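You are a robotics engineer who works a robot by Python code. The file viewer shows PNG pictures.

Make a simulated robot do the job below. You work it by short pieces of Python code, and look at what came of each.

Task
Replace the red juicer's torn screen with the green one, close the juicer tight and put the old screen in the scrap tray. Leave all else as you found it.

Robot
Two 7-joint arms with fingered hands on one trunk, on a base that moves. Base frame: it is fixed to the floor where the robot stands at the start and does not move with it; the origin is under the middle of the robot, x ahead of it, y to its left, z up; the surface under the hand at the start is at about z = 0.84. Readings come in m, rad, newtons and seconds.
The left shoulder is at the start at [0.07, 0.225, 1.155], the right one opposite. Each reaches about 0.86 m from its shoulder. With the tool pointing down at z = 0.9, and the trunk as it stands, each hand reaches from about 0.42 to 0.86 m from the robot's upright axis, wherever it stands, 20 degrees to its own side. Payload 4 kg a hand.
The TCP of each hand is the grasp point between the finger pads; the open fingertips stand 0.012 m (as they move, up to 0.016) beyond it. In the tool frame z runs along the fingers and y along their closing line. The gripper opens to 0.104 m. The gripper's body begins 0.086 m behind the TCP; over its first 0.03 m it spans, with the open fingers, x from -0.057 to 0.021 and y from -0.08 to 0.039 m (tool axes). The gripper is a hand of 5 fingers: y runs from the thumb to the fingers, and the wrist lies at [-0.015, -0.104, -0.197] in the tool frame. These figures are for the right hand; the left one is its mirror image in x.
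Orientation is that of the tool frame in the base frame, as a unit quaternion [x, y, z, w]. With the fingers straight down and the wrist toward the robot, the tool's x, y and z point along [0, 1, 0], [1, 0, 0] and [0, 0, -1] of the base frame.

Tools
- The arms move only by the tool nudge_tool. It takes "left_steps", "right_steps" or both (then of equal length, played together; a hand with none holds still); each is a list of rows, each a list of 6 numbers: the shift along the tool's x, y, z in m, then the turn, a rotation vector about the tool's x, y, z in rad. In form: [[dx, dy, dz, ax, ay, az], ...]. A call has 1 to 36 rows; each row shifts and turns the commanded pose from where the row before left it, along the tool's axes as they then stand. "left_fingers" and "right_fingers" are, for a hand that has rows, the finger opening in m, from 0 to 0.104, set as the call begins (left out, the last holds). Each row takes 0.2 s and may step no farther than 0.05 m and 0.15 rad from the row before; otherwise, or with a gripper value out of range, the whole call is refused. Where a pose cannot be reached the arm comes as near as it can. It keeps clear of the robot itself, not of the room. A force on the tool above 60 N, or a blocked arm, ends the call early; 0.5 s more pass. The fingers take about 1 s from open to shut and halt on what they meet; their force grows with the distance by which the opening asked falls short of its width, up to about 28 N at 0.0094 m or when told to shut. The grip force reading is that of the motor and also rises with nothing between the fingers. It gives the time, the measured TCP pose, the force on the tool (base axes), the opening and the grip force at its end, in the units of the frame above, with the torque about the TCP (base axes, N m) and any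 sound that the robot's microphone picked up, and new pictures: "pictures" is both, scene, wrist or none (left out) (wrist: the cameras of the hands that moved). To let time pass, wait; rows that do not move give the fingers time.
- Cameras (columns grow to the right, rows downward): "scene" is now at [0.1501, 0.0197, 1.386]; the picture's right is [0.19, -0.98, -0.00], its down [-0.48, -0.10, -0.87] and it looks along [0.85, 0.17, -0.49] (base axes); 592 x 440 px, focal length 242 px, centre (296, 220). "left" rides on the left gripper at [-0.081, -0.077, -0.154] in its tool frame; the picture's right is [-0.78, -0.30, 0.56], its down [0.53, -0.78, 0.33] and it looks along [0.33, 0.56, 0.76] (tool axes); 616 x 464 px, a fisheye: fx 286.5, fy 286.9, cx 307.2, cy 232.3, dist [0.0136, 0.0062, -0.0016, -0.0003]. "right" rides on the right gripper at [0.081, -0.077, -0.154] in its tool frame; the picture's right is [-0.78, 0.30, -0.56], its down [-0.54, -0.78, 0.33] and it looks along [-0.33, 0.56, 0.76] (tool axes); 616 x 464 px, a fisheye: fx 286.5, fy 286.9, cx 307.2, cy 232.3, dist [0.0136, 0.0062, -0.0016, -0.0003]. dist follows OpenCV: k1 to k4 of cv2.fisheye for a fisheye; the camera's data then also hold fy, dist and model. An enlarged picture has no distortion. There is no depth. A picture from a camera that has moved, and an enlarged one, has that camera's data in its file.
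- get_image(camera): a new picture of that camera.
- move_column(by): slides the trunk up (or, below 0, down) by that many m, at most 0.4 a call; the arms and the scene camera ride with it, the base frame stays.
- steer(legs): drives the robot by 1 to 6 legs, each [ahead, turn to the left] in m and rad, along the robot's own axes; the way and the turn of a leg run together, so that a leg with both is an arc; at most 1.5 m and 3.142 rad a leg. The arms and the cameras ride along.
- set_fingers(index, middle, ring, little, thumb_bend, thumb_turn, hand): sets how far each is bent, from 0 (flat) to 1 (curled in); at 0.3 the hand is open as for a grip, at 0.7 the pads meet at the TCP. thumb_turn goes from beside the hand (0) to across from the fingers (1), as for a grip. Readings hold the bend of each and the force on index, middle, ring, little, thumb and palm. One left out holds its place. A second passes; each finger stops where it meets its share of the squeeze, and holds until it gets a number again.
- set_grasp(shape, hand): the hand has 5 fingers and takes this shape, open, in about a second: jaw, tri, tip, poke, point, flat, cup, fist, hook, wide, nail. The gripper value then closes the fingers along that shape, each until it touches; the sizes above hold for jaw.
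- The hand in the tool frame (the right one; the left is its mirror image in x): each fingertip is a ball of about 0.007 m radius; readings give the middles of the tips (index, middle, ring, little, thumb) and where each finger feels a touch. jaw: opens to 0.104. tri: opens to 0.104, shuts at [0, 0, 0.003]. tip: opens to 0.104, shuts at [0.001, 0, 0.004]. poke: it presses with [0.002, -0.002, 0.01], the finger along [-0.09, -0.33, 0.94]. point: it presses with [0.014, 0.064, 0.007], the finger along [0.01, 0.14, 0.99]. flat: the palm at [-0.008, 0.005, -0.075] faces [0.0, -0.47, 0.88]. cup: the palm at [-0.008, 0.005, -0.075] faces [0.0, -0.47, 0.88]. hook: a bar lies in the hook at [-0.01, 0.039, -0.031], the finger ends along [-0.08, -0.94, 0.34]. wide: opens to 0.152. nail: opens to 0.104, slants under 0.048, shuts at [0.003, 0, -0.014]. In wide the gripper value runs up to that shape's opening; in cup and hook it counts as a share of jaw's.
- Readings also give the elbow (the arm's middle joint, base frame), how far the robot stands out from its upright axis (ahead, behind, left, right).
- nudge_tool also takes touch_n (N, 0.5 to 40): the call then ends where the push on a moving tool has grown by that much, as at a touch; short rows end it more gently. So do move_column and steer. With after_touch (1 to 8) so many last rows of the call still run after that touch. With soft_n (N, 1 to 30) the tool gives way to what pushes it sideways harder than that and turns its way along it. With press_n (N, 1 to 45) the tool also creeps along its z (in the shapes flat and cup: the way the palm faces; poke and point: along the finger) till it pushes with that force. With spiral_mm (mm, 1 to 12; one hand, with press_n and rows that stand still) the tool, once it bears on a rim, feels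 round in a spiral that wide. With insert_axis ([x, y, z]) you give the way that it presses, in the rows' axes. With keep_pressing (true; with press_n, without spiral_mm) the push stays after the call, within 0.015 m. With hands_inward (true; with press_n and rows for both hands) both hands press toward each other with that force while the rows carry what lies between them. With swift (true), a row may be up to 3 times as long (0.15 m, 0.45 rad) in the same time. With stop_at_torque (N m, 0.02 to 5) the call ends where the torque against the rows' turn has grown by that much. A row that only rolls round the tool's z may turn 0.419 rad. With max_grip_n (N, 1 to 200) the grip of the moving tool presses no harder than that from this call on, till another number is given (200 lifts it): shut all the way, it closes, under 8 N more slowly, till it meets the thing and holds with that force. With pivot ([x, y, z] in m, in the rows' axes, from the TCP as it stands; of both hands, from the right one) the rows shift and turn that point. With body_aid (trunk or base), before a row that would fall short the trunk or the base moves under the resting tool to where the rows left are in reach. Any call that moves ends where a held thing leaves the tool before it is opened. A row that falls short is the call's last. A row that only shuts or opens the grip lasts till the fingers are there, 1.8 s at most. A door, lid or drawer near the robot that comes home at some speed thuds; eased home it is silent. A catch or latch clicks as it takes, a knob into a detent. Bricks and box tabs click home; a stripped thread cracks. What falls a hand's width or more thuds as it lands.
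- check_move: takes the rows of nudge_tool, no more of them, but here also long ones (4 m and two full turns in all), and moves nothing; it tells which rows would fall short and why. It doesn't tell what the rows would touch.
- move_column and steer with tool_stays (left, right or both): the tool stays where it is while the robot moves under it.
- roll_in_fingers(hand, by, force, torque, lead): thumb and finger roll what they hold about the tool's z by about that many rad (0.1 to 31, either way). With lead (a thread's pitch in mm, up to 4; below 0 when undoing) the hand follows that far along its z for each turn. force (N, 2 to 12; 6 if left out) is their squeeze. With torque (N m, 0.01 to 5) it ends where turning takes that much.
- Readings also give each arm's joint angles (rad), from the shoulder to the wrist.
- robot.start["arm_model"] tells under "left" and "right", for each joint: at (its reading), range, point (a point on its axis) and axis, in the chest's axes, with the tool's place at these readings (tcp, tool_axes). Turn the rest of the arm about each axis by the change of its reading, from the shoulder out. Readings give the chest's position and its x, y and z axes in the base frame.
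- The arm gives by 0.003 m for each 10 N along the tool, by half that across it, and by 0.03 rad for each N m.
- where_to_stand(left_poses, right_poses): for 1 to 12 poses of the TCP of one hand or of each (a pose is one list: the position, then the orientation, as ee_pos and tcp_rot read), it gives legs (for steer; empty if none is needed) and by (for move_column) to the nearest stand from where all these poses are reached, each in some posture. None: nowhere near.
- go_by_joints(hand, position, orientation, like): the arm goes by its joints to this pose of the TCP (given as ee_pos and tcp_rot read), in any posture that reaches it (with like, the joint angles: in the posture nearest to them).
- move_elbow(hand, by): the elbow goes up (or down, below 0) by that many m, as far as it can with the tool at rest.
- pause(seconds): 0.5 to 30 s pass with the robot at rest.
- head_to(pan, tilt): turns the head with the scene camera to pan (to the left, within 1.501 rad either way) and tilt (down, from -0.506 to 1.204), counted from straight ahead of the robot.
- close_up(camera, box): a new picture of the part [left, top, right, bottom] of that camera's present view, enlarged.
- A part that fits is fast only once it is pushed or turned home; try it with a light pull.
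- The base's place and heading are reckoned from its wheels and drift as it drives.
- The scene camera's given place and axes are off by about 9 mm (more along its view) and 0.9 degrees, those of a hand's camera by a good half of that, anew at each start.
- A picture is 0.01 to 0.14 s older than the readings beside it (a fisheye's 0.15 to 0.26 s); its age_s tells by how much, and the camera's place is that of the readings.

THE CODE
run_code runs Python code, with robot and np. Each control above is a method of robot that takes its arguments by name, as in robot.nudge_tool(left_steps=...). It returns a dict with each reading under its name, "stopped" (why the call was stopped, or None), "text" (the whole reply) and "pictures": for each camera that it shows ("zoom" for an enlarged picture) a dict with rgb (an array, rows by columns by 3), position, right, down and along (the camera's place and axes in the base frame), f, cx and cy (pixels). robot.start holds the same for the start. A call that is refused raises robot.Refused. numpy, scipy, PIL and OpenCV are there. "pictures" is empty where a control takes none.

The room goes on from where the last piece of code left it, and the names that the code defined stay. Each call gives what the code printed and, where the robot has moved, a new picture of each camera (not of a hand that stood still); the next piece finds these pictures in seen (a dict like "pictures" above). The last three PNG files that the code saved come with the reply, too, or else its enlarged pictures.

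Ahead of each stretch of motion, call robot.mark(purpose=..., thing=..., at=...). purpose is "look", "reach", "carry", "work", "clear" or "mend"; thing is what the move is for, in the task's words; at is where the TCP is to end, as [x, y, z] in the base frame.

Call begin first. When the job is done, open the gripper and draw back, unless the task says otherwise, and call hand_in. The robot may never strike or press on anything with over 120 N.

Request:
begin()

```text
The code runs in /workdir/runs/start0.
time: 0.0
left_ee_pos: [0.5339, 0.2102, 1.1653]
left_tcp_rot: [0.707, 0.707, 0.0, 0.0]
left_wrist_force: [0.0, -0.8, 0.7]
left_moment: [0.0, -0.01, -0.01]
left_width: 0.1036
left_grasp_force: 0.0
left_shape: jaw
left_bend: [0.3, 0.3, 0.3, 0.3, 0.3, 0.97]
left_finger forces: [0.1, 0.0, 0.0, 0.1, 0.1, 0.1]
left_fingertips: [[-0.0066, 0.0576, 0.0033], [0.0111, 0.0588, 0.0041], [0.0279, 0.0597, 0.0006], [0.0422, 0.0572, -0.019], [0.0001, -0.0585, 0.0026]]
left_joint angles: [1.45, 0.672, -0.689, 1.862, 1.063, -2.011, 0.81]
left_elbow: [0.3352, 0.4198, 1.1387]
right_ee_pos: [0.46, -0.2765, 1.1482]
right_tcp_rot: [0.707, 0.707, 0.0, -0.001]
right_wrist_force: [-0.1, -1.1, 0.4]
right_moment: [0.04, -0.01, 0.02]
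right_width: 0.1036
right_grasp_force: 0.1
right_shape: jaw
right_bend: [0.3, 0.3, 0.3, 0.3, 0.3, 0.97]
right_finger forces: [0.0, 0.0, 0.1, 0.0, 0.0, 0.0]
right_fingertips: [[0.0062, 0.0584, 0.0027], [-0.0114, 0.0592, 0.0036], [-0.0282, 0.0594, -0.0001], [-0.0429, 0.0583, -0.0193], [-0.0005, -0.0587, 0.0028]]
right_joint angles: [-0.096, 2.239, 0.447, 2.115, 1.819, -0.995, 0.859]
right_elbow: [0.1094, -0.4804, 1.364]
trunk travel left (down, up): [-0.65, 0.29]
robot x, y, heading: [-0.0003, 0.0024, -0.003]
stands out: [0.61, 0.27, 0.501, 0.56]
chest position: [-0.0007, 0.0014, 1.1539]
chest axes: [[1.0, 0.0, -0.0002], [0.0, 1.0, 0.0], [0.0002, 0.0, 1.0]]
head pan, tilt: [0.194, 0.515]
at 0 s; pictures: scene, right, left
```

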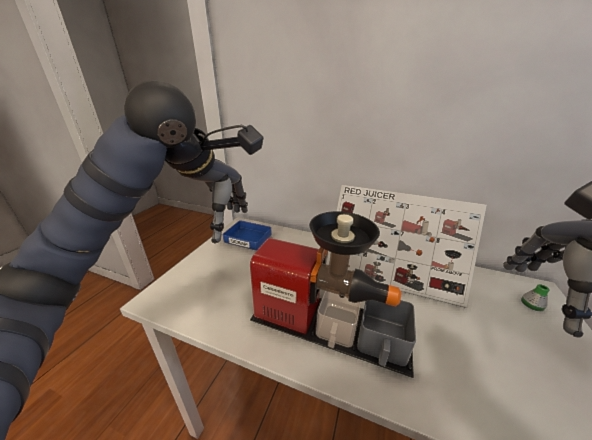

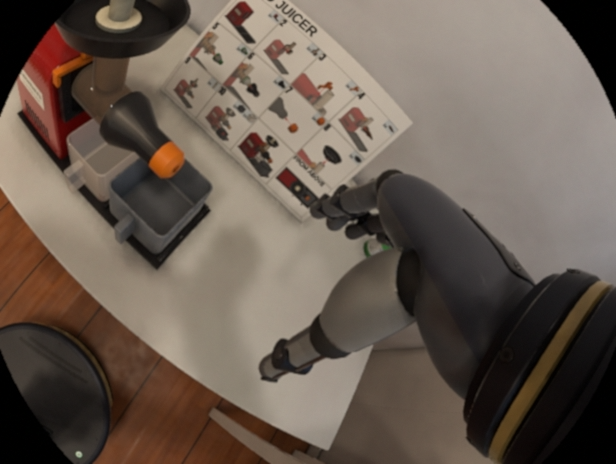

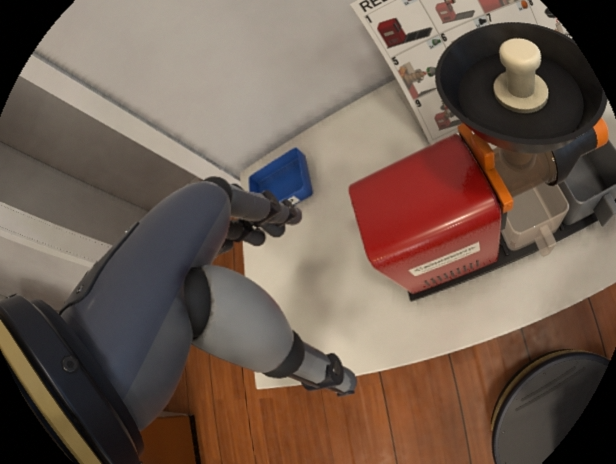

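```python
from PIL import Image
def sv(p,name,scale=1):
    im=Image.fromarray(p['rgb'].astype(np.uint8))
    if scale!=1: im=im.resize((int(im.width*scale),int(im.height*scale)),Image.LANCZOS)
    im.save(name)
r=robot.close_up(camera='scene',box=[325,175,495,310]); z1=r['pictures']['zoom']; print(z1['rgb'].shape,{k:v for k,v in z1.items() if k!='rgb'})
r=robot.close_up(camera='scene',box=[240,200,430,385]); z2=r['pictures']['zoom']
r=robot.close_up(camera='right',box=[155,0,420,230]); z3=r['pictures']['zoom']
print(robot.start.keys())
print(robot.start['arm_model'])
```

```text
(440, 592, 3) {'position': array([0.1501, 0.0197, 1.386 ]), 'right': array([ 1.931e-01, -9.812e-01, -1.000e-04]), 'down': array([-0.4836, -0.0951, -0.8701]), 'along': array([ 0.8537,  0.168 , -0.4929]), 'f': 789.5, 'cx': -75.6, 'cy': 146.7, 'age_s': 0.041}
dict_keys(['stopped', 'text', 'time', 'left_ee_pos', 'left_tcp_rot', 'left_wrist_force', 'left_moment', 'left_width', 'left_grasp_force', 'left_shape', 'left_bend', 'left_finger forces', 'left_fingertips', 'left_joint angles', 'left_elbow', 'right_ee_pos', 'right_tcp_rot', 'right_wrist_force', 'right_moment', 'right_width', 'right_grasp_force', 'right_shape', 'right_bend', 'right_finger forces', 'right_fingertips', 'right_joint angles', 'right_elbow', 'trunk travel left (down, up)', 'robot x, y, heading', 'stands out', 'chest position', 'chest axes', 'head pan, tilt', 'pictures', 'arm_model'])
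{'left': {'at': [1.4495, 0.67108, -0.68923, 1.86192, 1.06325, -2.0101, 0.81001], 'range': [[-1.15192, 2.96706], [-0.40143, 2.56563], [-2.56563, 2.56563], [0.03491, 2.51327], [-2.86234, 2.86234], [-2.00713, 2.00713], [-3.00197, 3.00197]], 'point': [[0.0698, 0.155, 0.0001], [0.0698, 0.225, 0.0001], [0.1468, 0.2866, -0.0093], [0.3361, 0.4203, -0.0168], [0.3778, 0.3643, 0.0565], [0.4289, 0.2261, 0.2072], [0.462, 0.2261, 0.1633]], 'axis': [[0.0, -1.0, 0.0], [0.1208, 0.0, 0.9927], [-0.7774, -0.6218, 0.0946], [0.3995, -0.6044, -0.6893], [-0.2423, 0.6556, -0.7152], [-0.5784, -0.6895, -0.436], [-0.6019, 0.0, 0.7986]], 'slides': [False, False, False, False, False, False, False], 'tcp': [0.5333, 0.2111, 0.01], 'tool_axes': [[0.0, 1.0, 0.0], [1.0, 0.0, 0.0001], [0.0001, 0.0, -1.0]]}, 'right': {'at': [-0.09599, 2.23961, 0.44715, 2.11499, 1.81846, -0.99536, 0.85853], 'range': [[-1.15192, 2.96706], [-0.40143, 2.56563], [-2.56563, 2.56563], [0.03491, 2.51327], [-2.86234, 2.86234], [-2.00713, 2.00713], [-3.00197, 3.00197]], 'point': [[0.0698, -0.155, 0.0001], [0.0698, -0.225, 0.0001], [0.0757, -0.3026, 0.0612], [0.108, -0.4785, 0.2088], [0.1945, -0.4261, 0.2116], [0.3558, -0.2921, 0.1896], [0.3889, -0.2921, 0.1457]], 'axis': [[0.0, -1.0, 0.0], [-0.9954, 0.0, 0.0958], [0.0594, -0.7846, 0.6172], [-0.3627, 0.5591, 0.7456], [0.765, 0.6356, -0.1044], [0.6049, -0.6532, 0.4554], [0.6019, 0.0006, -0.7986]], 'slides': [False, False, False, False, False, False, False], 'tcp': [0.4602, -0.277, -0.0077], 'tool_axes': [[-0.0007, 1.0, 0.0003], [1.0, 0.0007, 0.0001], [0.0001, 0.0003, -1.0]]}}
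at 0 s; pictures: 002_zoom.png, 003_zoom.png, 004_zoom.png
```

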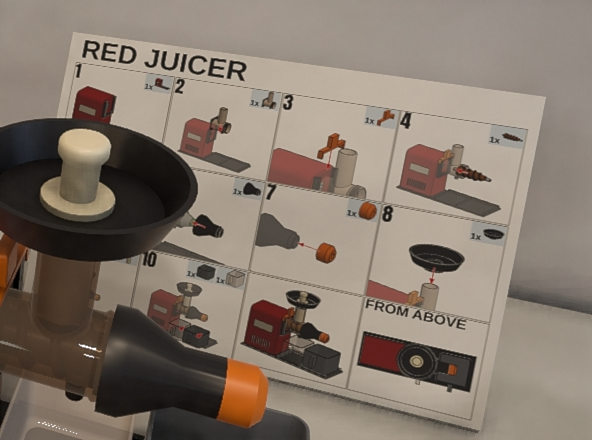

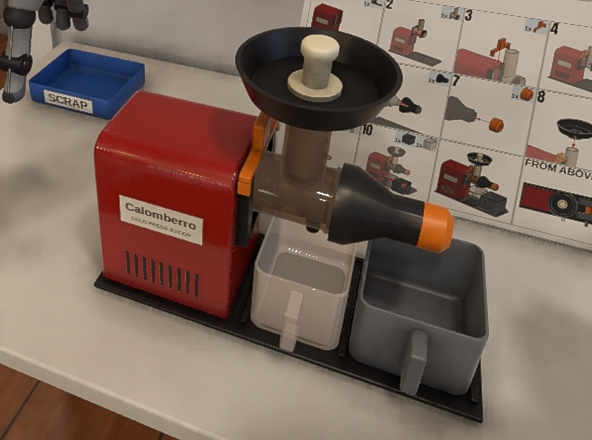

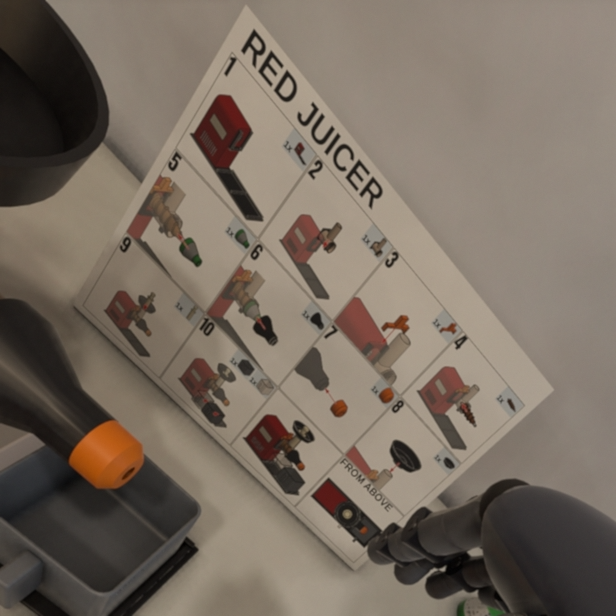

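```python
r=robot.close_up(camera='right',box=[185,50,275,150]); z4=r['pictures']['zoom']
r=robot.close_up(camera='scene',box=[315,250,415,325]); z5=r['pictures']['zoom']
r=robot.close_up(camera='scene',box=[495,265,575,325]); z6=r['pictures']['zoom']
```

```text
at 0 s; pictures: 005_zoom.png, 006_zoom.png, 007_zoom.png
```

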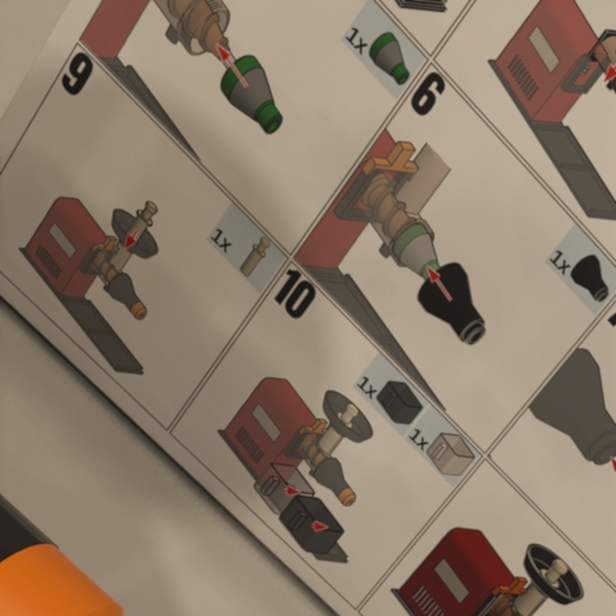

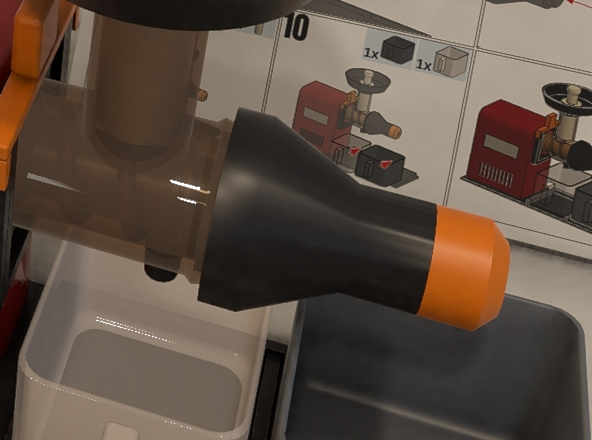

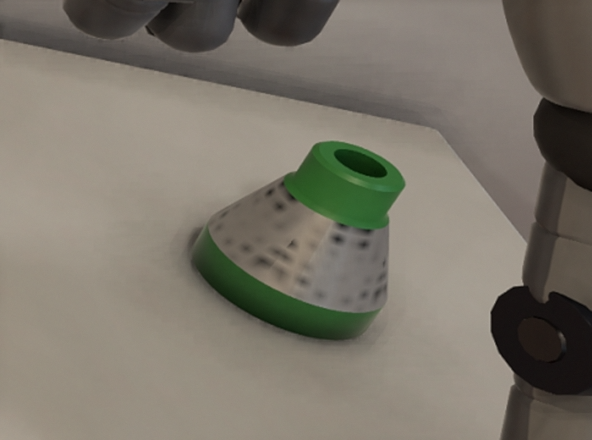

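```python
r=robot.close_up(camera='right',box=[190,35,250,95]); z7=r['pictures']['zoom']
r=robot.close_up(camera='right',box=[220,60,280,120]); z8=r['pictures']['zoom']
r=robot.close_up(camera='right',box=[85,75,205,195]); z9=r['pictures']['zoom']
```

```text
at 0 s; pictures: 008_zoom.png, 009_zoom.png, 010_zoom.png
```

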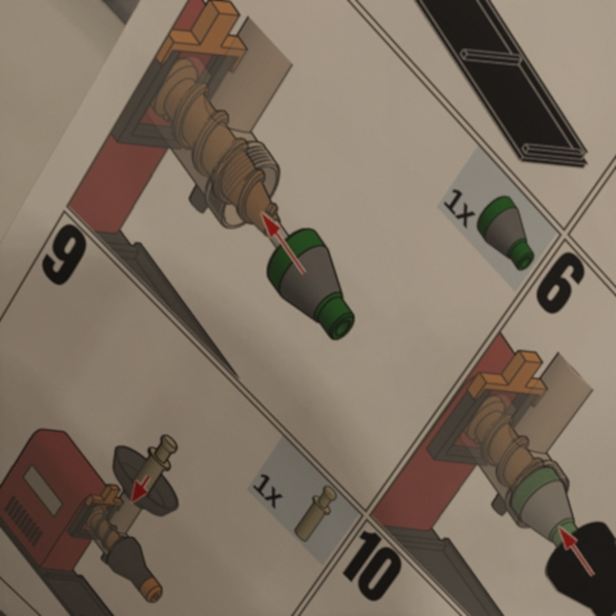

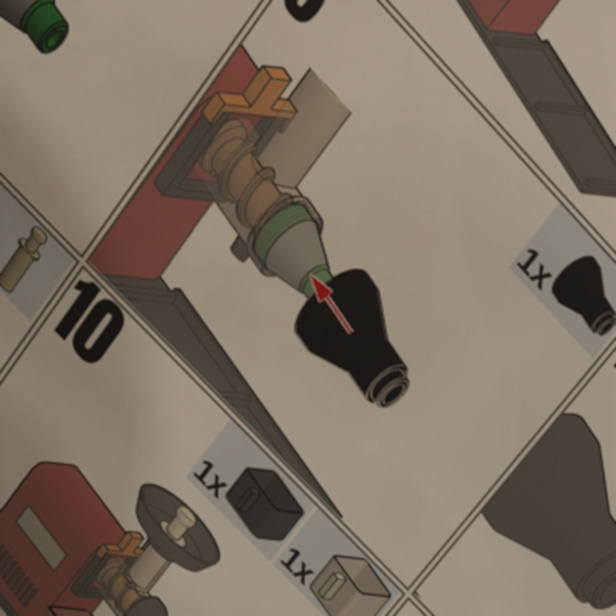

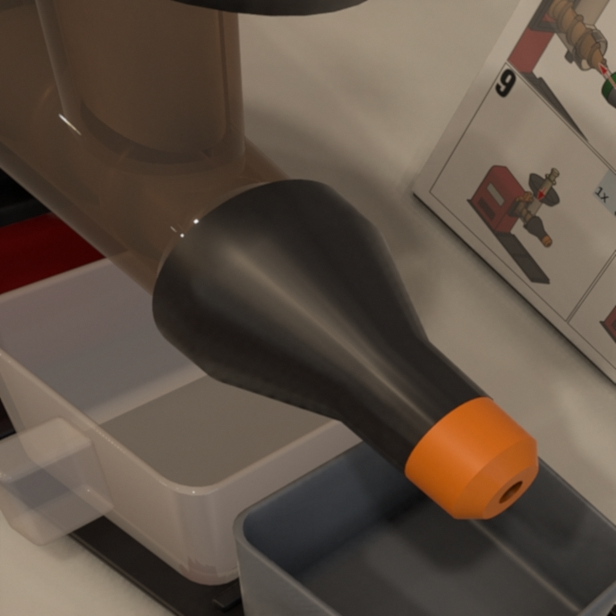

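```python
r=robot.close_up(camera='scene',box=[370,195,440,250]); z10=r['pictures']['zoom']
r=robot.close_up(camera='scene',box=[400,210,480,270]); z11=r['pictures']['zoom']
r=robot.close_up(camera='left',box=[440,90,616,266]); z12=r['pictures']['zoom']
```

```text
at 0 s; pictures: 011_zoom.png, 012_zoom.png, 013_zoom.png
```

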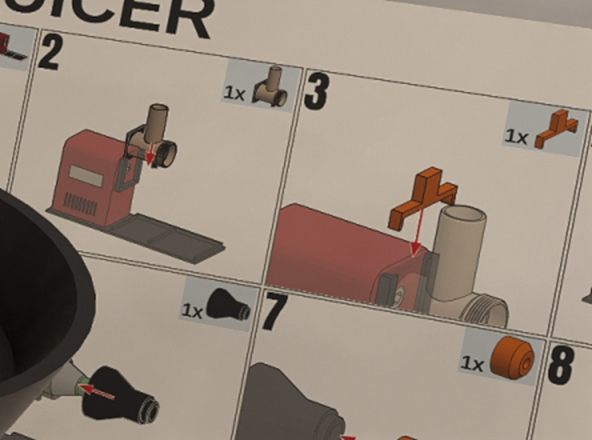

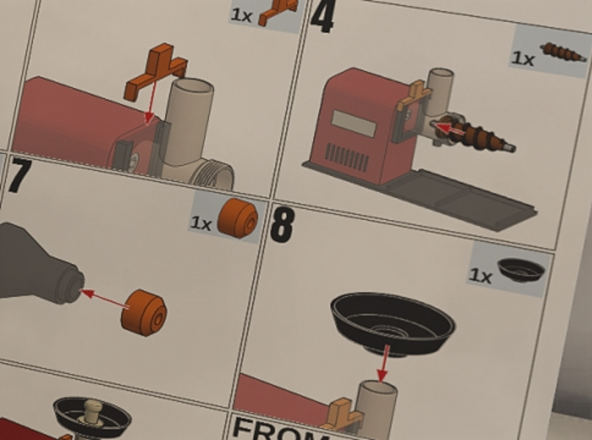

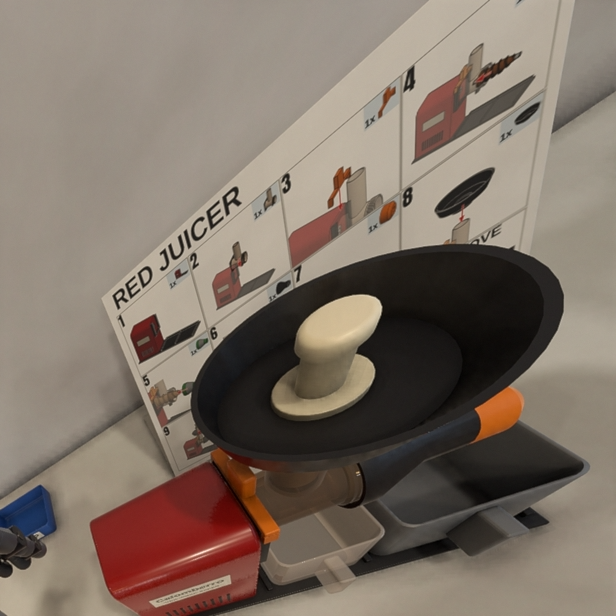

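```python
import cv2
from scipy.spatial.transform import Rotation as Rot
from scipy.optimize import least_squares
np.set_printoptions(precision=4,suppress=True,linewidth=160)
def ray(p,u,v):
    if p.get('model')=='fisheye' or p.get('dist') is not None:
        K=np.array([[p['f'],0,p['cx']],[0,p.get('fy',p['f']),p['cy']],[0,0,1]],float)
        x,y=cv2.fisheye.undistortPoints(np.array([[[u,v]]],float),K,np.array(p['dist'],float))[0,0]
    else:
        x,y=(u-p['cx'])/p['f'],(v-p['cy'])/p['f']
    d=np.array(p['right'])*x+np.array(p['down'])*y+np.array(p['along'])
    return np.array(p['position'],float),d/np.linalg.norm(d)
def proj(p,P):
    P=np.atleast_2d(P)-np.array(p['position'])
    c=np.stack([P@np.array(p['right']),P@np.array(p['down']),P@np.array(p['along'])],1)
    if p.get('dist') is not None:
        r=np.hypot(c[:,0],c[:,1]);th=np.arctan2(r,c[:,2]);k=p['dist']
        td=th*(1+k[0]*th**2+k[1]*th**4+k[2]*th**6+k[3]*th**8)
        return np.stack([p['cx']+p['f']*td*c[:,0]/r,p['cy']+p.get('fy',p['f'])*td*c[:,1]/r],1)
    return np.stack([p['cx']+p['f']*c[:,0]/c[:,2],p['cy']+p['f']*c[:,1]/c[:,2]],1)
def tri(*obs):
    A=np.zeros((3,3));b=np.zeros(3);rs=[]
    for p,u,v in obs:
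        o,d=ray(p,u,v);M=np.eye(3)-np.outer(d,d);A+=M;b+=M@o;rs.append((o,M))
    X=np.linalg.solve(A,b)
    return X,[round(float(np.linalg.norm(M@(X-o))),4) for o,M in rs]
def onz(p,u,v,z):
    o,d=ray(p,u,v);return o+d*(z-o[2])/d[2]
S0=robot.start['pictures']
print({k:{a:b for a,b in v.items() if a!='rgb'} for k,v in S0.items()})
print('nozzle tip',tri((z9,511,491),(z5,500,280)))
print('pusher top',tri((z2,319,44),(S0['left'],520,50)))
print('sheet TR',tri((z1,546,97),(z3,553,390)))
print('sheet TL',tri((z1,73,32),(z3,246,5)))
print('sheet BR',tri((z1,483,431),(z3,358,570)))
print('base FR',tri((z2,482,421),(S0['right'],158,269)))
print('base FL',tri((z2,95,286),(S0['left'],411,300)))
print('table FL',tri((S0['scene'],121,310),(S0['left'],255,374)))
print('table BR',onz(z6,438,128,0.84))
print('screen',onz(z6,288,283,0.84))
for n,uv in dict(a=(30,97),b=(110,119),c=(143,84)).items(): print('tray',n,onz(z2,*uv,0.84))
sv(S0['scene'],'s.png',2);sv(S0['right'],'r.png',2);sv(S0['left'],'l.png',2)
```

```text
{'scene': {'position': array([0.1501, 0.0197, 1.386 ]), 'right': array([ 0.1931, -0.9812, -0.0001]), 'down': array([-0.4836, -0.0951, -0.8701]), 'along': array([ 0.8537,  0.168 , -0.4929]), 'f': 242.2, 'cx': 296.0, 'cy': 220.0, 'age_s': 0.041}, 'right': {'position': array([ 0.3846, -0.194 ,  1.3002]), 'right': array([ 0.2967, -0.7764,  0.5559]), 'down': array([-0.7765, -0.535 , -0.3327]), 'along': array([ 0.5558, -0.333 , -0.7617]), 'f': 286.5, 'cx': 307.2, 'cy': 232.3, 'fy': 286.9, 'dist': array([ 0.0136,  0.0062, -0.0016, -0.0003]), 'model': 'fisheye', 'age_s': 0.212}, 'left': {'position': array([0.4582, 0.13  , 1.3191]), 'right': array([-0.2962, -0.7762, -0.5565]), 'down': array([-0.7762,  0.5352, -0.3334]), 'along': array([ 0.5566,  0.3333, -0.7609]), 'f': 286.5, 'cx':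 307.2, 'cy': 232.3, 'fy': 286.9, 'dist': array([ 0.0136,  0.0062, -0.0016, -0.0003]), 'model': 'fisheye', 'age_s': 0.209}}
nozzle tip (array([ 0.5873, -0.1335,  0.9623]), [0.007, 0.007])
pusher top (array([0.5812, 0.    , 1.1657]), [0.014, 0.014])
sheet TR (array([ 0.8925, -0.4088,  1.0851]), [0.0122, 0.0122])
sheet TL (array([0.9563, 0.0159, 1.0925]), [0.0133, 0.0133])
sheet BR (array([ 0.8009, -0.4202,  0.7496]), [0.0063, 0.0063])
base FR (array([ 0.5026, -0.1805,  0.8042]), [0.0044, 0.0044])
base FL (array([0.5739, 0.222 , 0.8058]), [0.0112, 0.0112])
table FL (array([0.6066, 0.7321, 0.6864]), [0.0064, 0.0064])
table BR [ 0.8618 -0.6677  0.84  ]
screen [ 0.7534 -0.5506  0.84  ]
tray a [0.8757 0.4573 0.84  ]
tray b [0.8432 0.306  0.84  ]
tray c [0.9503 0.2833 0.84  ]
at 0 s; pictures: s.png, r.png, l.png
```

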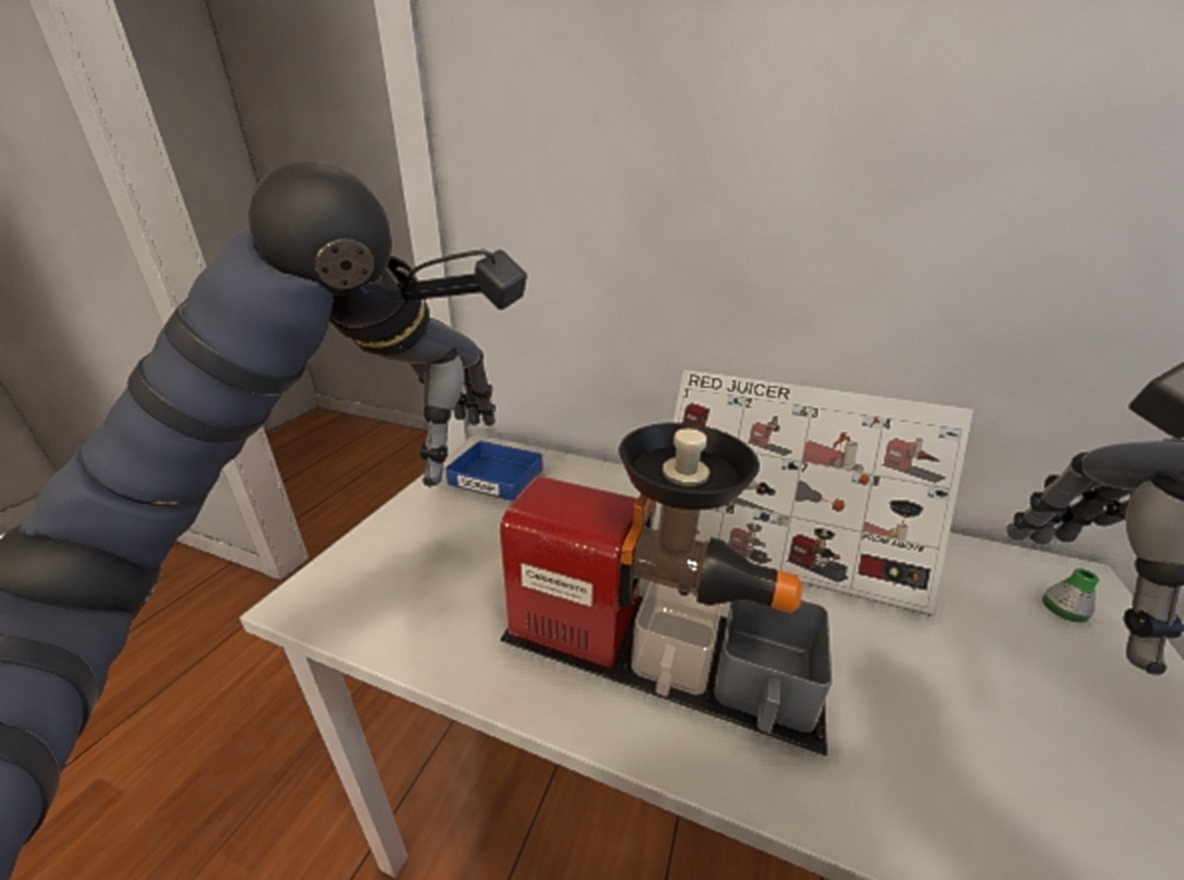

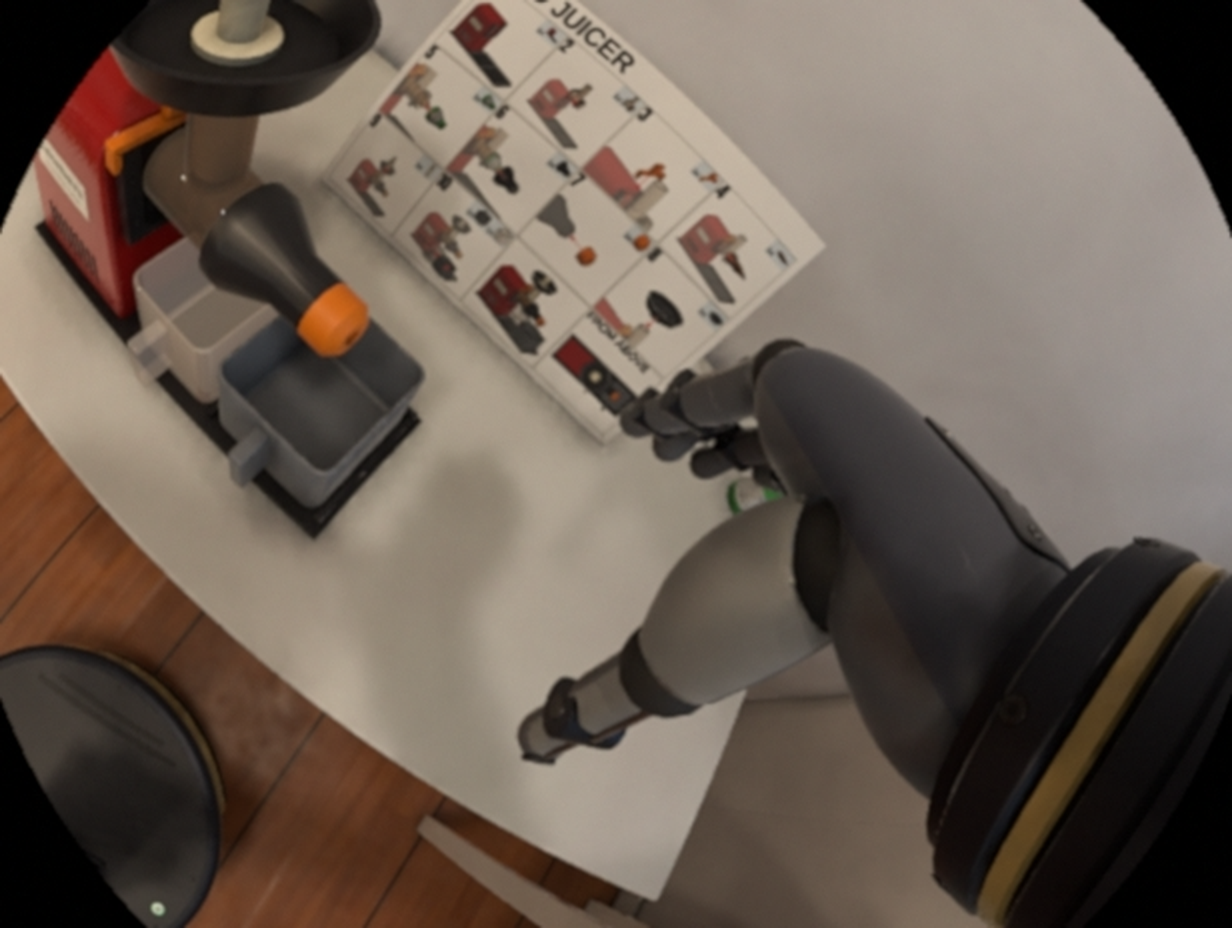

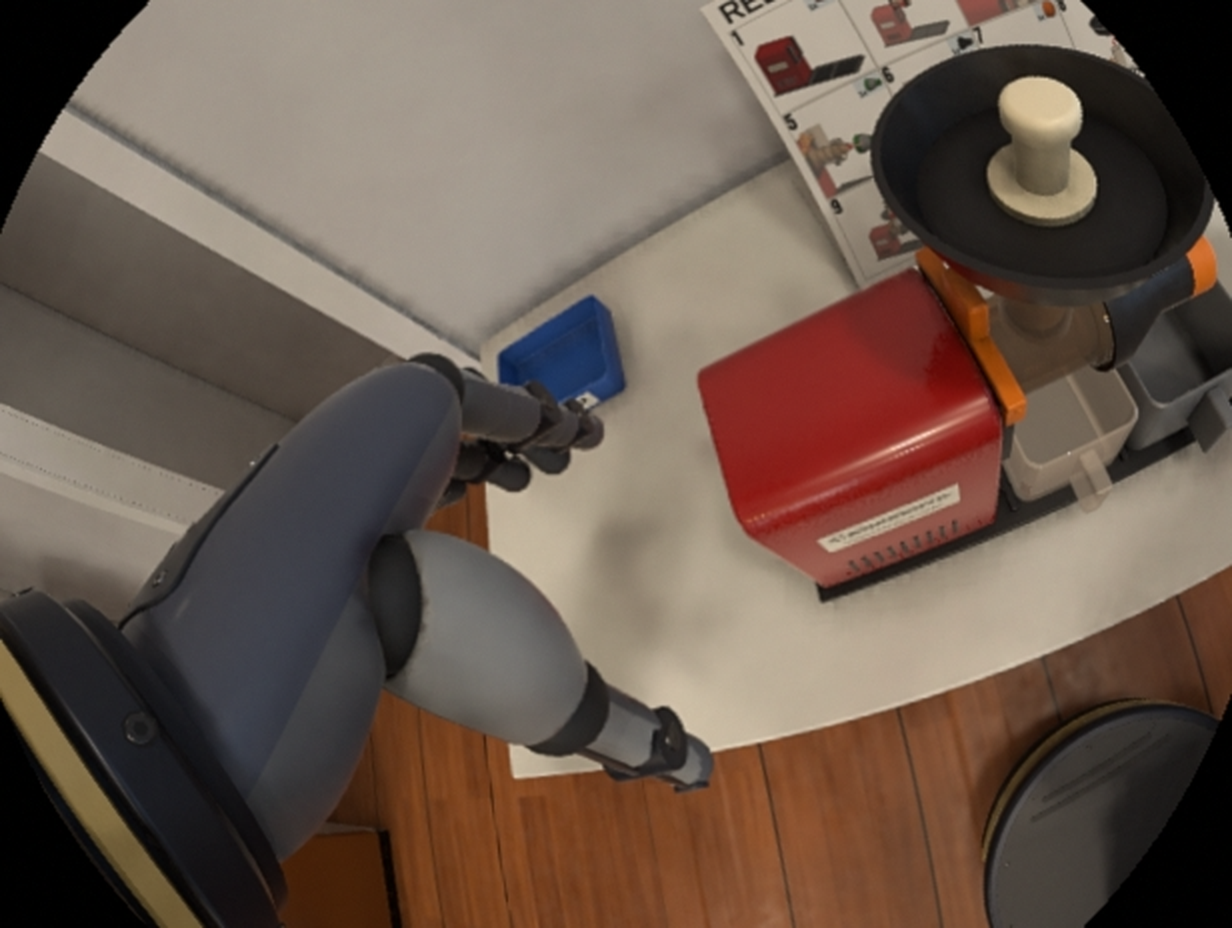

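```python
def cu(cam,box):
    return robot.close_up(camera=cam,box=[int(b) for b in box])['pictures']['zoom']
a1=cu('scene',[310,290,430,380]); a2=cu('right',[60,130,220,290]); a3=cu('left',[400,170,616,320])
```

```text
at 0 s; pictures: 014_zoom.png, 015_zoom.png, 016_zoom.png
```

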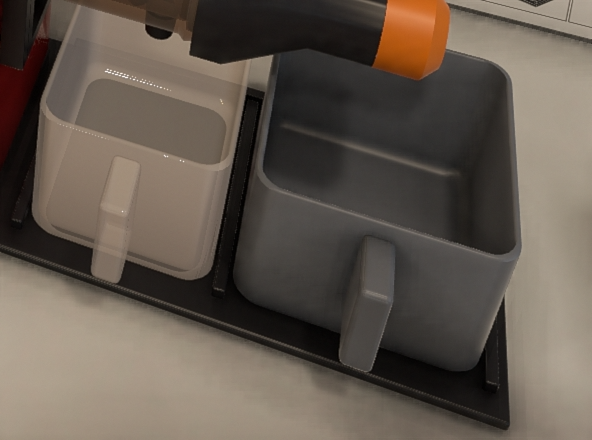

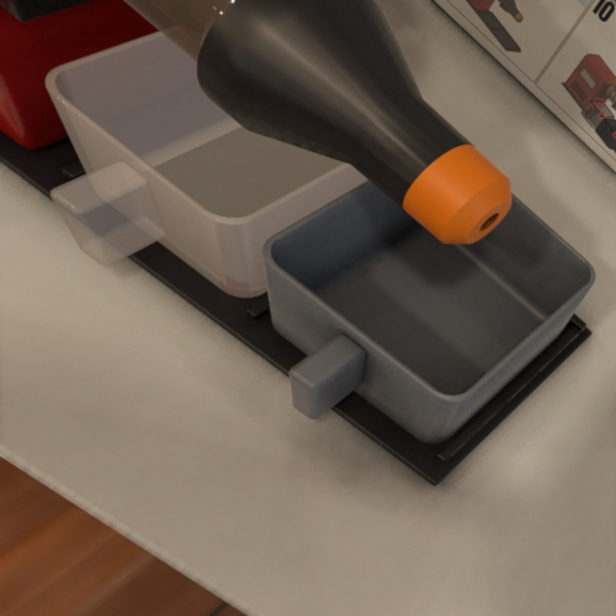

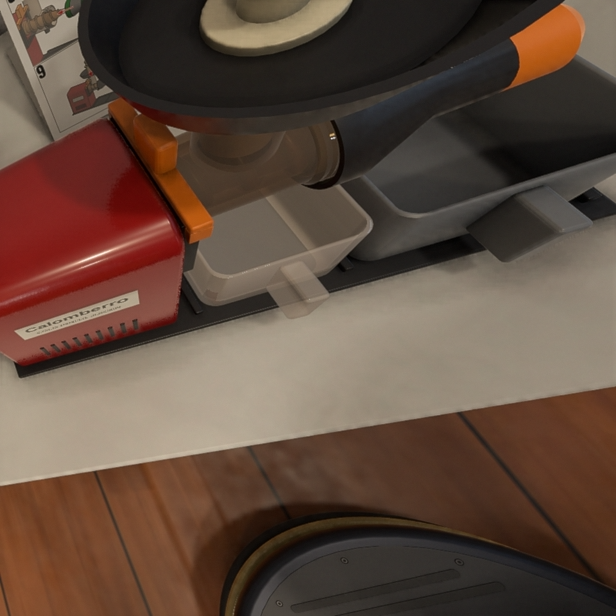

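```python
a4=cu('scene',[200,190,300,265]); a5=cu('left',[230,135,330,235]); a6=cu('scene',[492,225,592,345])
```

```text
at 0 s; pictures: 017_zoom.png, 018_zoom.png, 019_zoom.png
```

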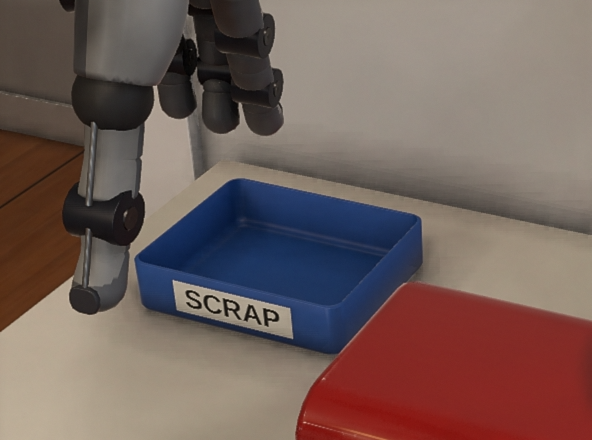

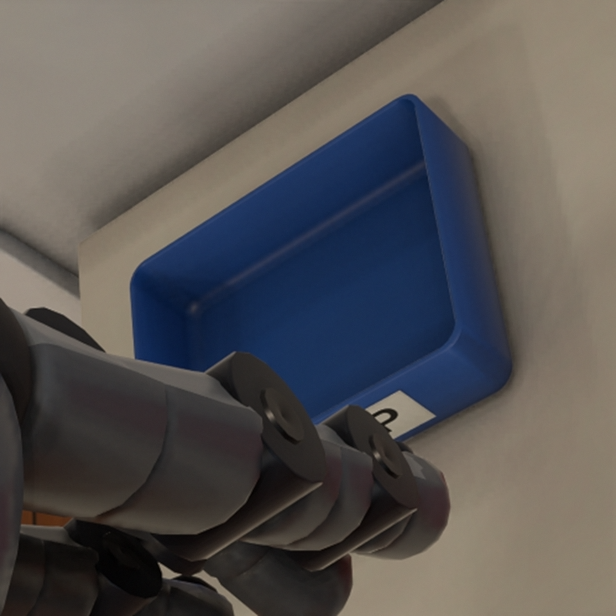

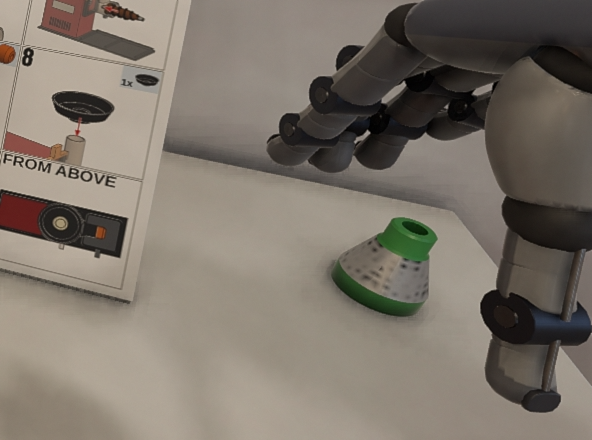

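```python
a7=cu('scene',[240,255,340,335]); a8=cu('left',[395,190,525,310]); a9=cu('left',[340,0,480,140])
```

```text
at 0 s; pictures: 020_zoom.png, 021_zoom.png, 022_zoom.png
```

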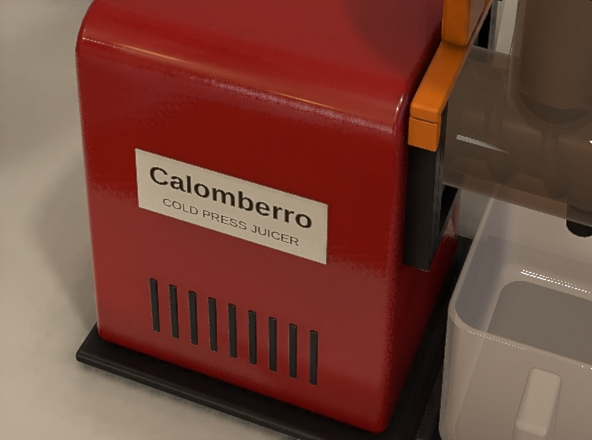

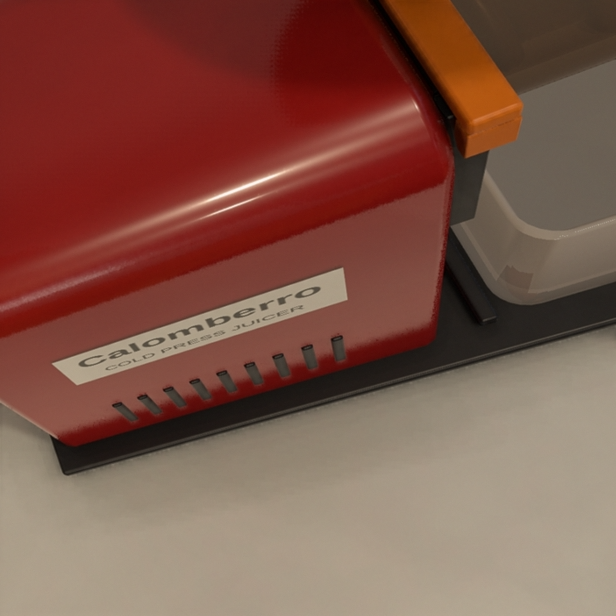

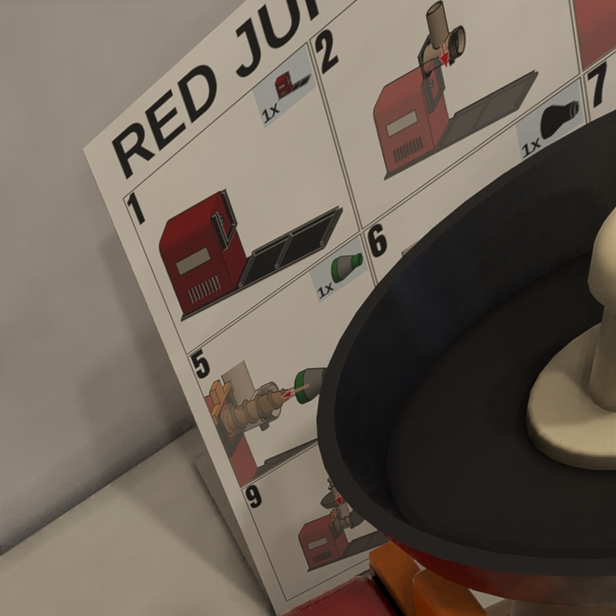

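```python
def Rcam(p): return np.stack([p['right'],p['down'],p['along']],1).astype(float)
def tag(p,cam,base):
    p['cam']=cam;p['R0']=Rcam(base);return p
for p in (z1,z2,z5,z6,z10,z11,a1,a4,a6,a7,S0['scene']): tag(p,'scene',S0['scene'])
for p in (z3,z4,z7,z8,z9,a2,S0['right']): tag(p,'right',S0['right'])
for p in (z12,a3,a5,a8,a9,S0['left']): tag(p,'left',S0['left'])
CAL={c:np.zeros(6) for c in('scene','right','left')}
def fix(p,cal=None):
    c=(cal or CAL)[p['cam']];R0=p['R0']
    Q=R0@Rot.from_rotvec(c[:3]).as_matrix()@R0.T
    q=dict(p);q['position']=np.array(p['position'])+R0@c[3:]
    for k in('right','down','along'):q[k]=Q@np.array(p[k])
    return q
def pose(r,h): return np.array(r[h+'_ee_pos'],float),Rot.from_quat(r[h+'_tcp_rot']).as_matrix()
def tips(r,h):
    p,R=pose(r,h);return p+np.array(r[h+'_fingertips'])@R.T
OBS={
'shTL':[(z1,73,32),(z3,246,5),(a9,83,149)],
'shTR':[(z1,546,97),(z3,553,390)],
'shBR':[(a6,133,302),(z3,358,570)],
'g1':[(z1,75,62),(z3,232,53),(a9,124,197)],
'g2':[(z10,38,29),(z3,317,155),(a9,308,42)],
'bFR':[(a1,509,424),(a2,437,481)],
'bFL':[(a7,77,355),(a8,64,472)],
'l1':[(a7,135,149),(a8,52,363)],'l2':[(a7,327,204),(a8,343,267)],'l3':[(a7,326,264),(a8,347,300)],'l4':[(a7,139,207),(a8,77,385)],
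's1':[(a4,290,308),(a5,400,390)],'s2':[(a4,293,338),(a5,436,416)],
'tBL':[(a4,224,160),(a5,80,243)],
'tFL':[(S0['scene'],121,309.5),(S0['left'],256,388.5)],
'rm':[(a1,219,291),(a2,252,314),(a3,349,268)],
'rr':[(a1,492,386),(a2,443,459)],
'rl':[(a1,17,221),(a8,488,321)],
}
TL=tips(robot.start,'left');TR=tips(robot.start,'right')
KN=[(a4,265,117,TL[0]),(a4,221,115,TL[1]),(a4,177,101,TL[2]),(a6,285,150,TR[0]),(a6,333,156,TR[1]),(a6,375,153,TR[2]),(a5,408,512,TL[0]),(z3,383,550,TR[0])]
for p,u,v,X in KN: print(p['cam'],(u,v),proj(p,X)[0])
LEVEL=[('bFR','bFL'),('l1','l2'),('l3','l4'),('tBL','tFL'),('rm','rr'),('rm','rl'),('shTL','shTR'),('g1','g2')]
VERT=[('l1','l4'),('l2','l3')]
def BA(verbose=True):
    names=list(OBS);cams=list(CAL)
    x0=np.concatenate([CAL[c] for c in cams]+[tri(*[(fix(p),u,v) for p,u,v in OBS[n]])[0] for n in names])
    def res(x,det=False):
        cal={c:x[6*i:6*i+6] for i,c in enumerate(cams)};P={n:x[18+3*i:21+3*i] for i,n in enumerate(names)}
        out=[];D={}
        for c in cams:
            s=1 if c=='scene' else .6
            out+=list(cal[c][:3]/(0.010*s));out+=list(cal[c][3:]/(np.array([.005,.005,.008])*s))
        for n in names:
            D[n]=[]
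            for p,u,v in OBS[n]:
                e=(proj(fix(p,cal),P[n])[0]-[u,v]);D[n].append(np.round(e,1).tolist());out+=list(e/max(1.0,p['f']*0.0015))
        D['kn']=[]
        for p,u,v,X in KN:
            q=fix(p,cal);d=np.linalg.norm(X-q['position']);e=proj(q,X)[0]-[u,v];D['kn'].append(np.round(e*d/p['f']*1000,1).tolist());out+=list(e*d/p['f']/0.002)
        for a,b in LEVEL: out.append((P[a][2]-P[b][2])/0.001)
        for a,b in VERT: out+=list((P[a][:2]-P[b][:2])/0.001)
        return (cal,P,D) if det else np.array(out)
    s=least_squares(res,x0,loss='soft_l1');cal,P,D=res(s.x,True)
    CAL.update(cal)
    if verbose:
        print(cal)
        for n in names: print(n,P[n],D[n])
        print(D['kn'])
    return P
PT=BA()
```

```text
scene (265, 117) [304.8279  77.1303]
scene (221, 115) [260.4192  73.6983]
scene (177, 101) [217.3035  60.3   ]
scene (285, 150) [328.8233 117.5946]
scene (333, 156) [373.1925 123.1017]
scene (375, 153) [422.2543 120.7766]
left (408, 512) [407.4882 510.4543]
right (383, 550) [390.7618 561.377 ]
{'scene': array([ 0.0223,  0.0168, -0.0052,  0.006 , -0.0045, -0.0017]), 'right': array([-0.004 ,  0.0114,  0.0023,  0.0017,  0.0041, -0.0002]), 'left': array([-0.0066,  0.002 , -0.0004,  0.0004,  0.0001,  0.0082])}
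shTL [ 0.9463 -0.0001  1.1098] [[-0.0, -0.1], [-0.1, 0.0], [-0.0, -0.0]]
shTR [ 0.8678 -0.4091  1.1098] [[-0.1, 0.0], [0.1, 0.1]]
shBR [ 0.7401 -0.3938  0.8356] [[-0.2, -0.2], [0.0, 0.3]]
g1 [ 0.9292 -0.0065  1.0836] [[1.3, 0.0], [0.3, -0.2], [-0.0, 0.5]]
g2 [ 0.9112 -0.1036  1.0833] [[0.8, -0.6], [-0.4, -0.0], [-0.0, -0.1]]
bFR [ 0.4939 -0.1867  0.8505] [[-1.2, -1.1], [0.2, 1.1]]
bFL [0.5667 0.2074 0.8505] [[0.4, -0.1], [-0.1, 0.2]]
l1 [0.5694 0.1712 0.9861] [[0.2, -0.4], [-0.0, 0.3]]
l2 [0.5532 0.0837 0.9861] [[-0.2, 0.0], [0.1, 0.1]]
l3 [0.553  0.0838 0.9518] [[-0.5, 0.3], [0.0, -0.4]]
l4 [0.5692 0.1714 0.9518] [[-0.1, 0.2], [0.0, -0.3]]
s1 [0.872  0.3202 0.8822] [[0.0, 0.0], [-0.0, 0.0]]
s2 [0.8718 0.3201 0.8591] [[-0.1, -0.0], [0.1, -0.1]]
tBL [1.1212 0.4717 0.8448] [[-0.1, 1.0], [-0.4, -0.5]]
tFL [0.5363 0.5775 0.8447] [[-0.5, -0.8], [0.6, -0.0]]
rm [ 0.5277 -0.0621  0.8575] [[-0.2, 0.2], [0.4, -0.3], [0.1, 0.8]]
rr [ 0.5054 -0.1819  0.8572] [[1.8, -0.1], [-0.4, -0.4]]
rl [0.5462 0.0378 0.8576] [[-1.0, 0.7], [0.1, -0.5]]
[[0.1, 1.1], [-0.0, 0.4], [0.3, 0.6], [1.2, -0.2], [-1.8, -0.4], [1.4, 0.1], [-1.2, -2.1], [-0.6, 0.3]]
at 0 s; pictures: none, as the robot has not moved
```

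```python
from PIL import ImageDraw
def basis(a):
    a=a/np.linalg.norm(a);t=np.array([0,0,1.]) if abs(a[2])<.9 else np.array([1.,0,0])
    e1=np.cross(t,a);e1/=np.linalg.norm(e1);return e1,np.cross(a,e1)
def circ(c,a,r,n=360):
    e1,e2=basis(a);t=np.linspace(0,2*np.pi,n+1);return c+r*(np.outer(np.cos(t),e1)+np.outer(np.sin(t),e2))
def dcirc(p,c,a,r,uv):
    P=proj(p,circ(c,a,r,180));A=P[:-1];B=P[1:];d=B-A
    t=np.clip(((uv-A)*d).sum(1)/((d*d).sum(1)+1e-12),0,1);return np.linalg.norm(A+d*t[:,None]-uv,axis=1).min()
def overlay(p,curves,name,pts=(),scale=2):
    im=Image.fromarray(p['rgb'].astype(np.uint8)).resize((p['rgb'].shape[1]*scale,p['rgb'].shape[0]*scale),Image.LANCZOS);d=ImageDraw.Draw(im);q=fix(p)
    for C in curves: d.line([tuple(x) for x in (proj(q,C)+.5)*scale],fill=(0,255,255),width=1)
    for X in pts:
        u,v=(proj(q,X)[0]+.5)*scale;d.ellipse([u-3,v-3,u+3,v+3],outline=(255,0,255))
    im.save(name)
capobs=[(z5,'A',[(238,107),(198,300),(224,160),(208,235)]),(z5,'B',[(275,116),(236,311)]),(z5,'C',[(355,180),(335,293)]),
(z5,'D',[(437,205),(417,316),(432,255)]),(z5,'E',[(495,219),(472,331),(492,272)]),(z5,'F',[(509,245),(499,310),(508,277)]),
(z9,'A',[(300,180),(153,300),(200,217),(250,188),(165,260)]),(z9,'B',[(383,232),(215,378)]),(z9,'C',[(430,340),(340,420)]),
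(z9,'D',[(487,398),(405,468),(435,425)]),(z9,'E',[(535,438),(455,516)]),(z9,'F',[(538,465),(487,519)]),(z9,'H',[(511,491)]),
(a3,'D',[(511,39),(512,87),(519,62)]),(a3,'A',[(343,155),(325,187),(335,122)])]
def capm(x):
    O=x[:3];a=np.array([-np.sin(x[3]),-np.cos(x[3]),0])
    sB,sC,sD,sE,sF,R,rn,rz,rt=x[4:]
    return O,a,dict(A=(0,R),B=(sB,R),C=(sC,rn),D=(sD,rz),E=(sE,rz),F=(sF,rt),H=(sF,1e-5))
def res(x):
    O,a,pr=capm(x);out=[]
    for p,k,pts in capobs:
        q=fix(p)
        for uv in pts: out.append(dcirc(q,O+a*pr[k][0],a,pr[k][1],np.array(uv,float))/q['f']*500)
    out.append((x[3]-0.183)/0.005)
    return out
s=least_squares(res,[0.595,-0.04,1.0,0.183,0.015,0.055,0.085,0.10,0.11,0.037,0.019,0.02,0.012],x_scale=0.01)
print(s.x,np.round(s.fun,2));O,AX,PR=capm(s.x);print(O,AX,PR)
cs=[circ(O+AX*a_,AX,r_) for a_,r_ in PR.values()]
overlay(z5,cs,'o1.png');overlay(z9,cs,'o2.png')
ZT=0.8447
scrobs=[('A',[(196,268),(230,305),(280,328),(335,338),(365,330)]),('B',[(207,226),(225,256),(275,289),(330,308),(375,311),(386,300)]),
('C',[(300,202),(340,222),(380,227),(284,182)]),('D',[(312,150),(335,174),(375,191),(402,190),(405,180),(345,142)]),('H',[(335,154),(360,173),(386,175),(362,152)])]
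def scrm(x):
    hB,hC,hD,R,rc,rn,rh=x[2:];return np.array([x[0],x[1],ZT]),dict(A=(0,R),B=(hB,R),C=(hC,rc),D=(hD,rn),H=(hD,rh))
def res(x):
    c,pr=scrm(x);q=fix(z6);up=np.array([0,0,1.])
    return [dcirc(q,c+up*pr[k][0],up,pr[k][1],np.array(uv,float)) for k,pts in scrobs for uv in pts]
g=onz(fix(z6),288,283,ZT)
s=least_squares(res,[g[0],g[1],0.012,0.048,0.065,0.03,0.016,0.014,0.007],x_scale=0.01);print(s.x,np.round(s.fun,1));GS,SP=scrm(s.x)
overlay(z6,[circ(GS+np.array([0,0,h_]),np.array([0,0,1.]),r_) for h_,r_ in SP.values()],'o3.png')
for n,uv in dict(FL=(135,257),FR=(336,309),BR=(422,215),BL=(236,178)).items(): print('tray',n,onz(fix(a4),*uv,0.886))
print('tray tri',tri((fix(a4),419,216),(fix(a5),413,96)),tri((fix(a4),334,307),(fix(a5),458,338)))
for n,uv in dict(FL=(262,182),FR=(517,256),BR=(508,70)).items():
    print('bin',n,tri((fix(a1),*uv),(fix(a2),*dict(FL=(266,245),FR=(452,401),BR=(594,275))[n])))
print('table front',onz(fix(S0['scene']),430,438,ZT),onz(fix(S0['right']),329,450,ZT),onz(fix(z6),438,128,ZT))
print('pusher top',tri((fix(z2),319,44),(fix(S0['left']),520,50)))
print('sheet BL',onz(fix(z3),75,305,ZT),onz(fix(a6),133,302,ZT))
```

```text
[ 0.591  -0.0411  0.9974  0.1902  0.0142  0.0482  0.0774  0.098   0.1043  0.0384  0.0216  0.0209  0.0142] [0.28 0.1  0.47 0.37 0.04 0.14 0.16 0.19 0.04 1.04 0.25 0.14 0.96 0.18 0.46 0.19 0.17 0.25 0.01 1.2  0.68 0.57 0.73 1.07 0.49 0.6  1.13 0.23 1.06 0.12 0.9
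 0.12 0.33 0.17 1.03 3.57 1.49 0.22 2.07 1.32 1.44]
[ 0.591  -0.0411  0.9974] [-0.1891 -0.982   0.    ] {'A': (0, np.float64(0.038359174017444424)), 'B': (np.float64(0.014222869497633964), np.float64(0.038359174017444424)), 'C': (np.float64(0.04816287972150786), np.float64(0.02161830361781699)), 'D': (np.float64(0.07744549390184927), np.float64(0.020927816511308272)), 'E': (np.float64(0.09799074916814483), np.float64(0.020927816511308272)), 'F': (np.float64(0.10428343156553117), np.float64(0.01418342073811622)), 'H': (np.float64(0.10428343156553117), 1e-05)}
[ 0.781  -0.584   0.0154  0.0475  0.0656  0.0268  0.0151  0.0138  0.0074] [0.4 2.7 0.  2.8 0.5 1.3 0.5 0.4 1.4 0.9 0.1 0.4 0.3 0.3 0.2 0.7 1.3 2.5 0.9 1.8 0.4 2.  2.1 1.5 3.3]
tray FL [0.9045 0.4412 0.886 ]
tray FR [0.8712 0.2888 0.886 ]
tray BR [0.9985 0.2675 0.886 ]
tray BL [1.0239 0.4176 0.886 ]
tray tri (array([0.9819, 0.2649, 0.8947]), [0.0002, 0.0002]) (array([0.869, 0.289, 0.889]), [0.0001, 0.0001])
bin FL (array([ 0.5318, -0.0708,  0.9349]), [0.0018, 0.0018])
bin FR (array([ 0.5086, -0.1731,  0.9407]), [0.0001, 0.0001])
bin BR (array([ 0.615 , -0.1935,  0.94  ]), [0.0005, 0.0005])
table front [ 0.3908 -0.1931  0.8447] [ 0.3157 -0.6083  0.8447] [ 0.9001 -0.7175  0.8447]
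pusher top (array([ 0.5953, -0.0076,  1.1641]), [0.0007, 0.0007])
sheet BL [0.8078 0.0282 0.8447] [ 0.7302 -0.3873  0.8447]
at 0 s; pictures: o1.png, o2.png, o3.png
```

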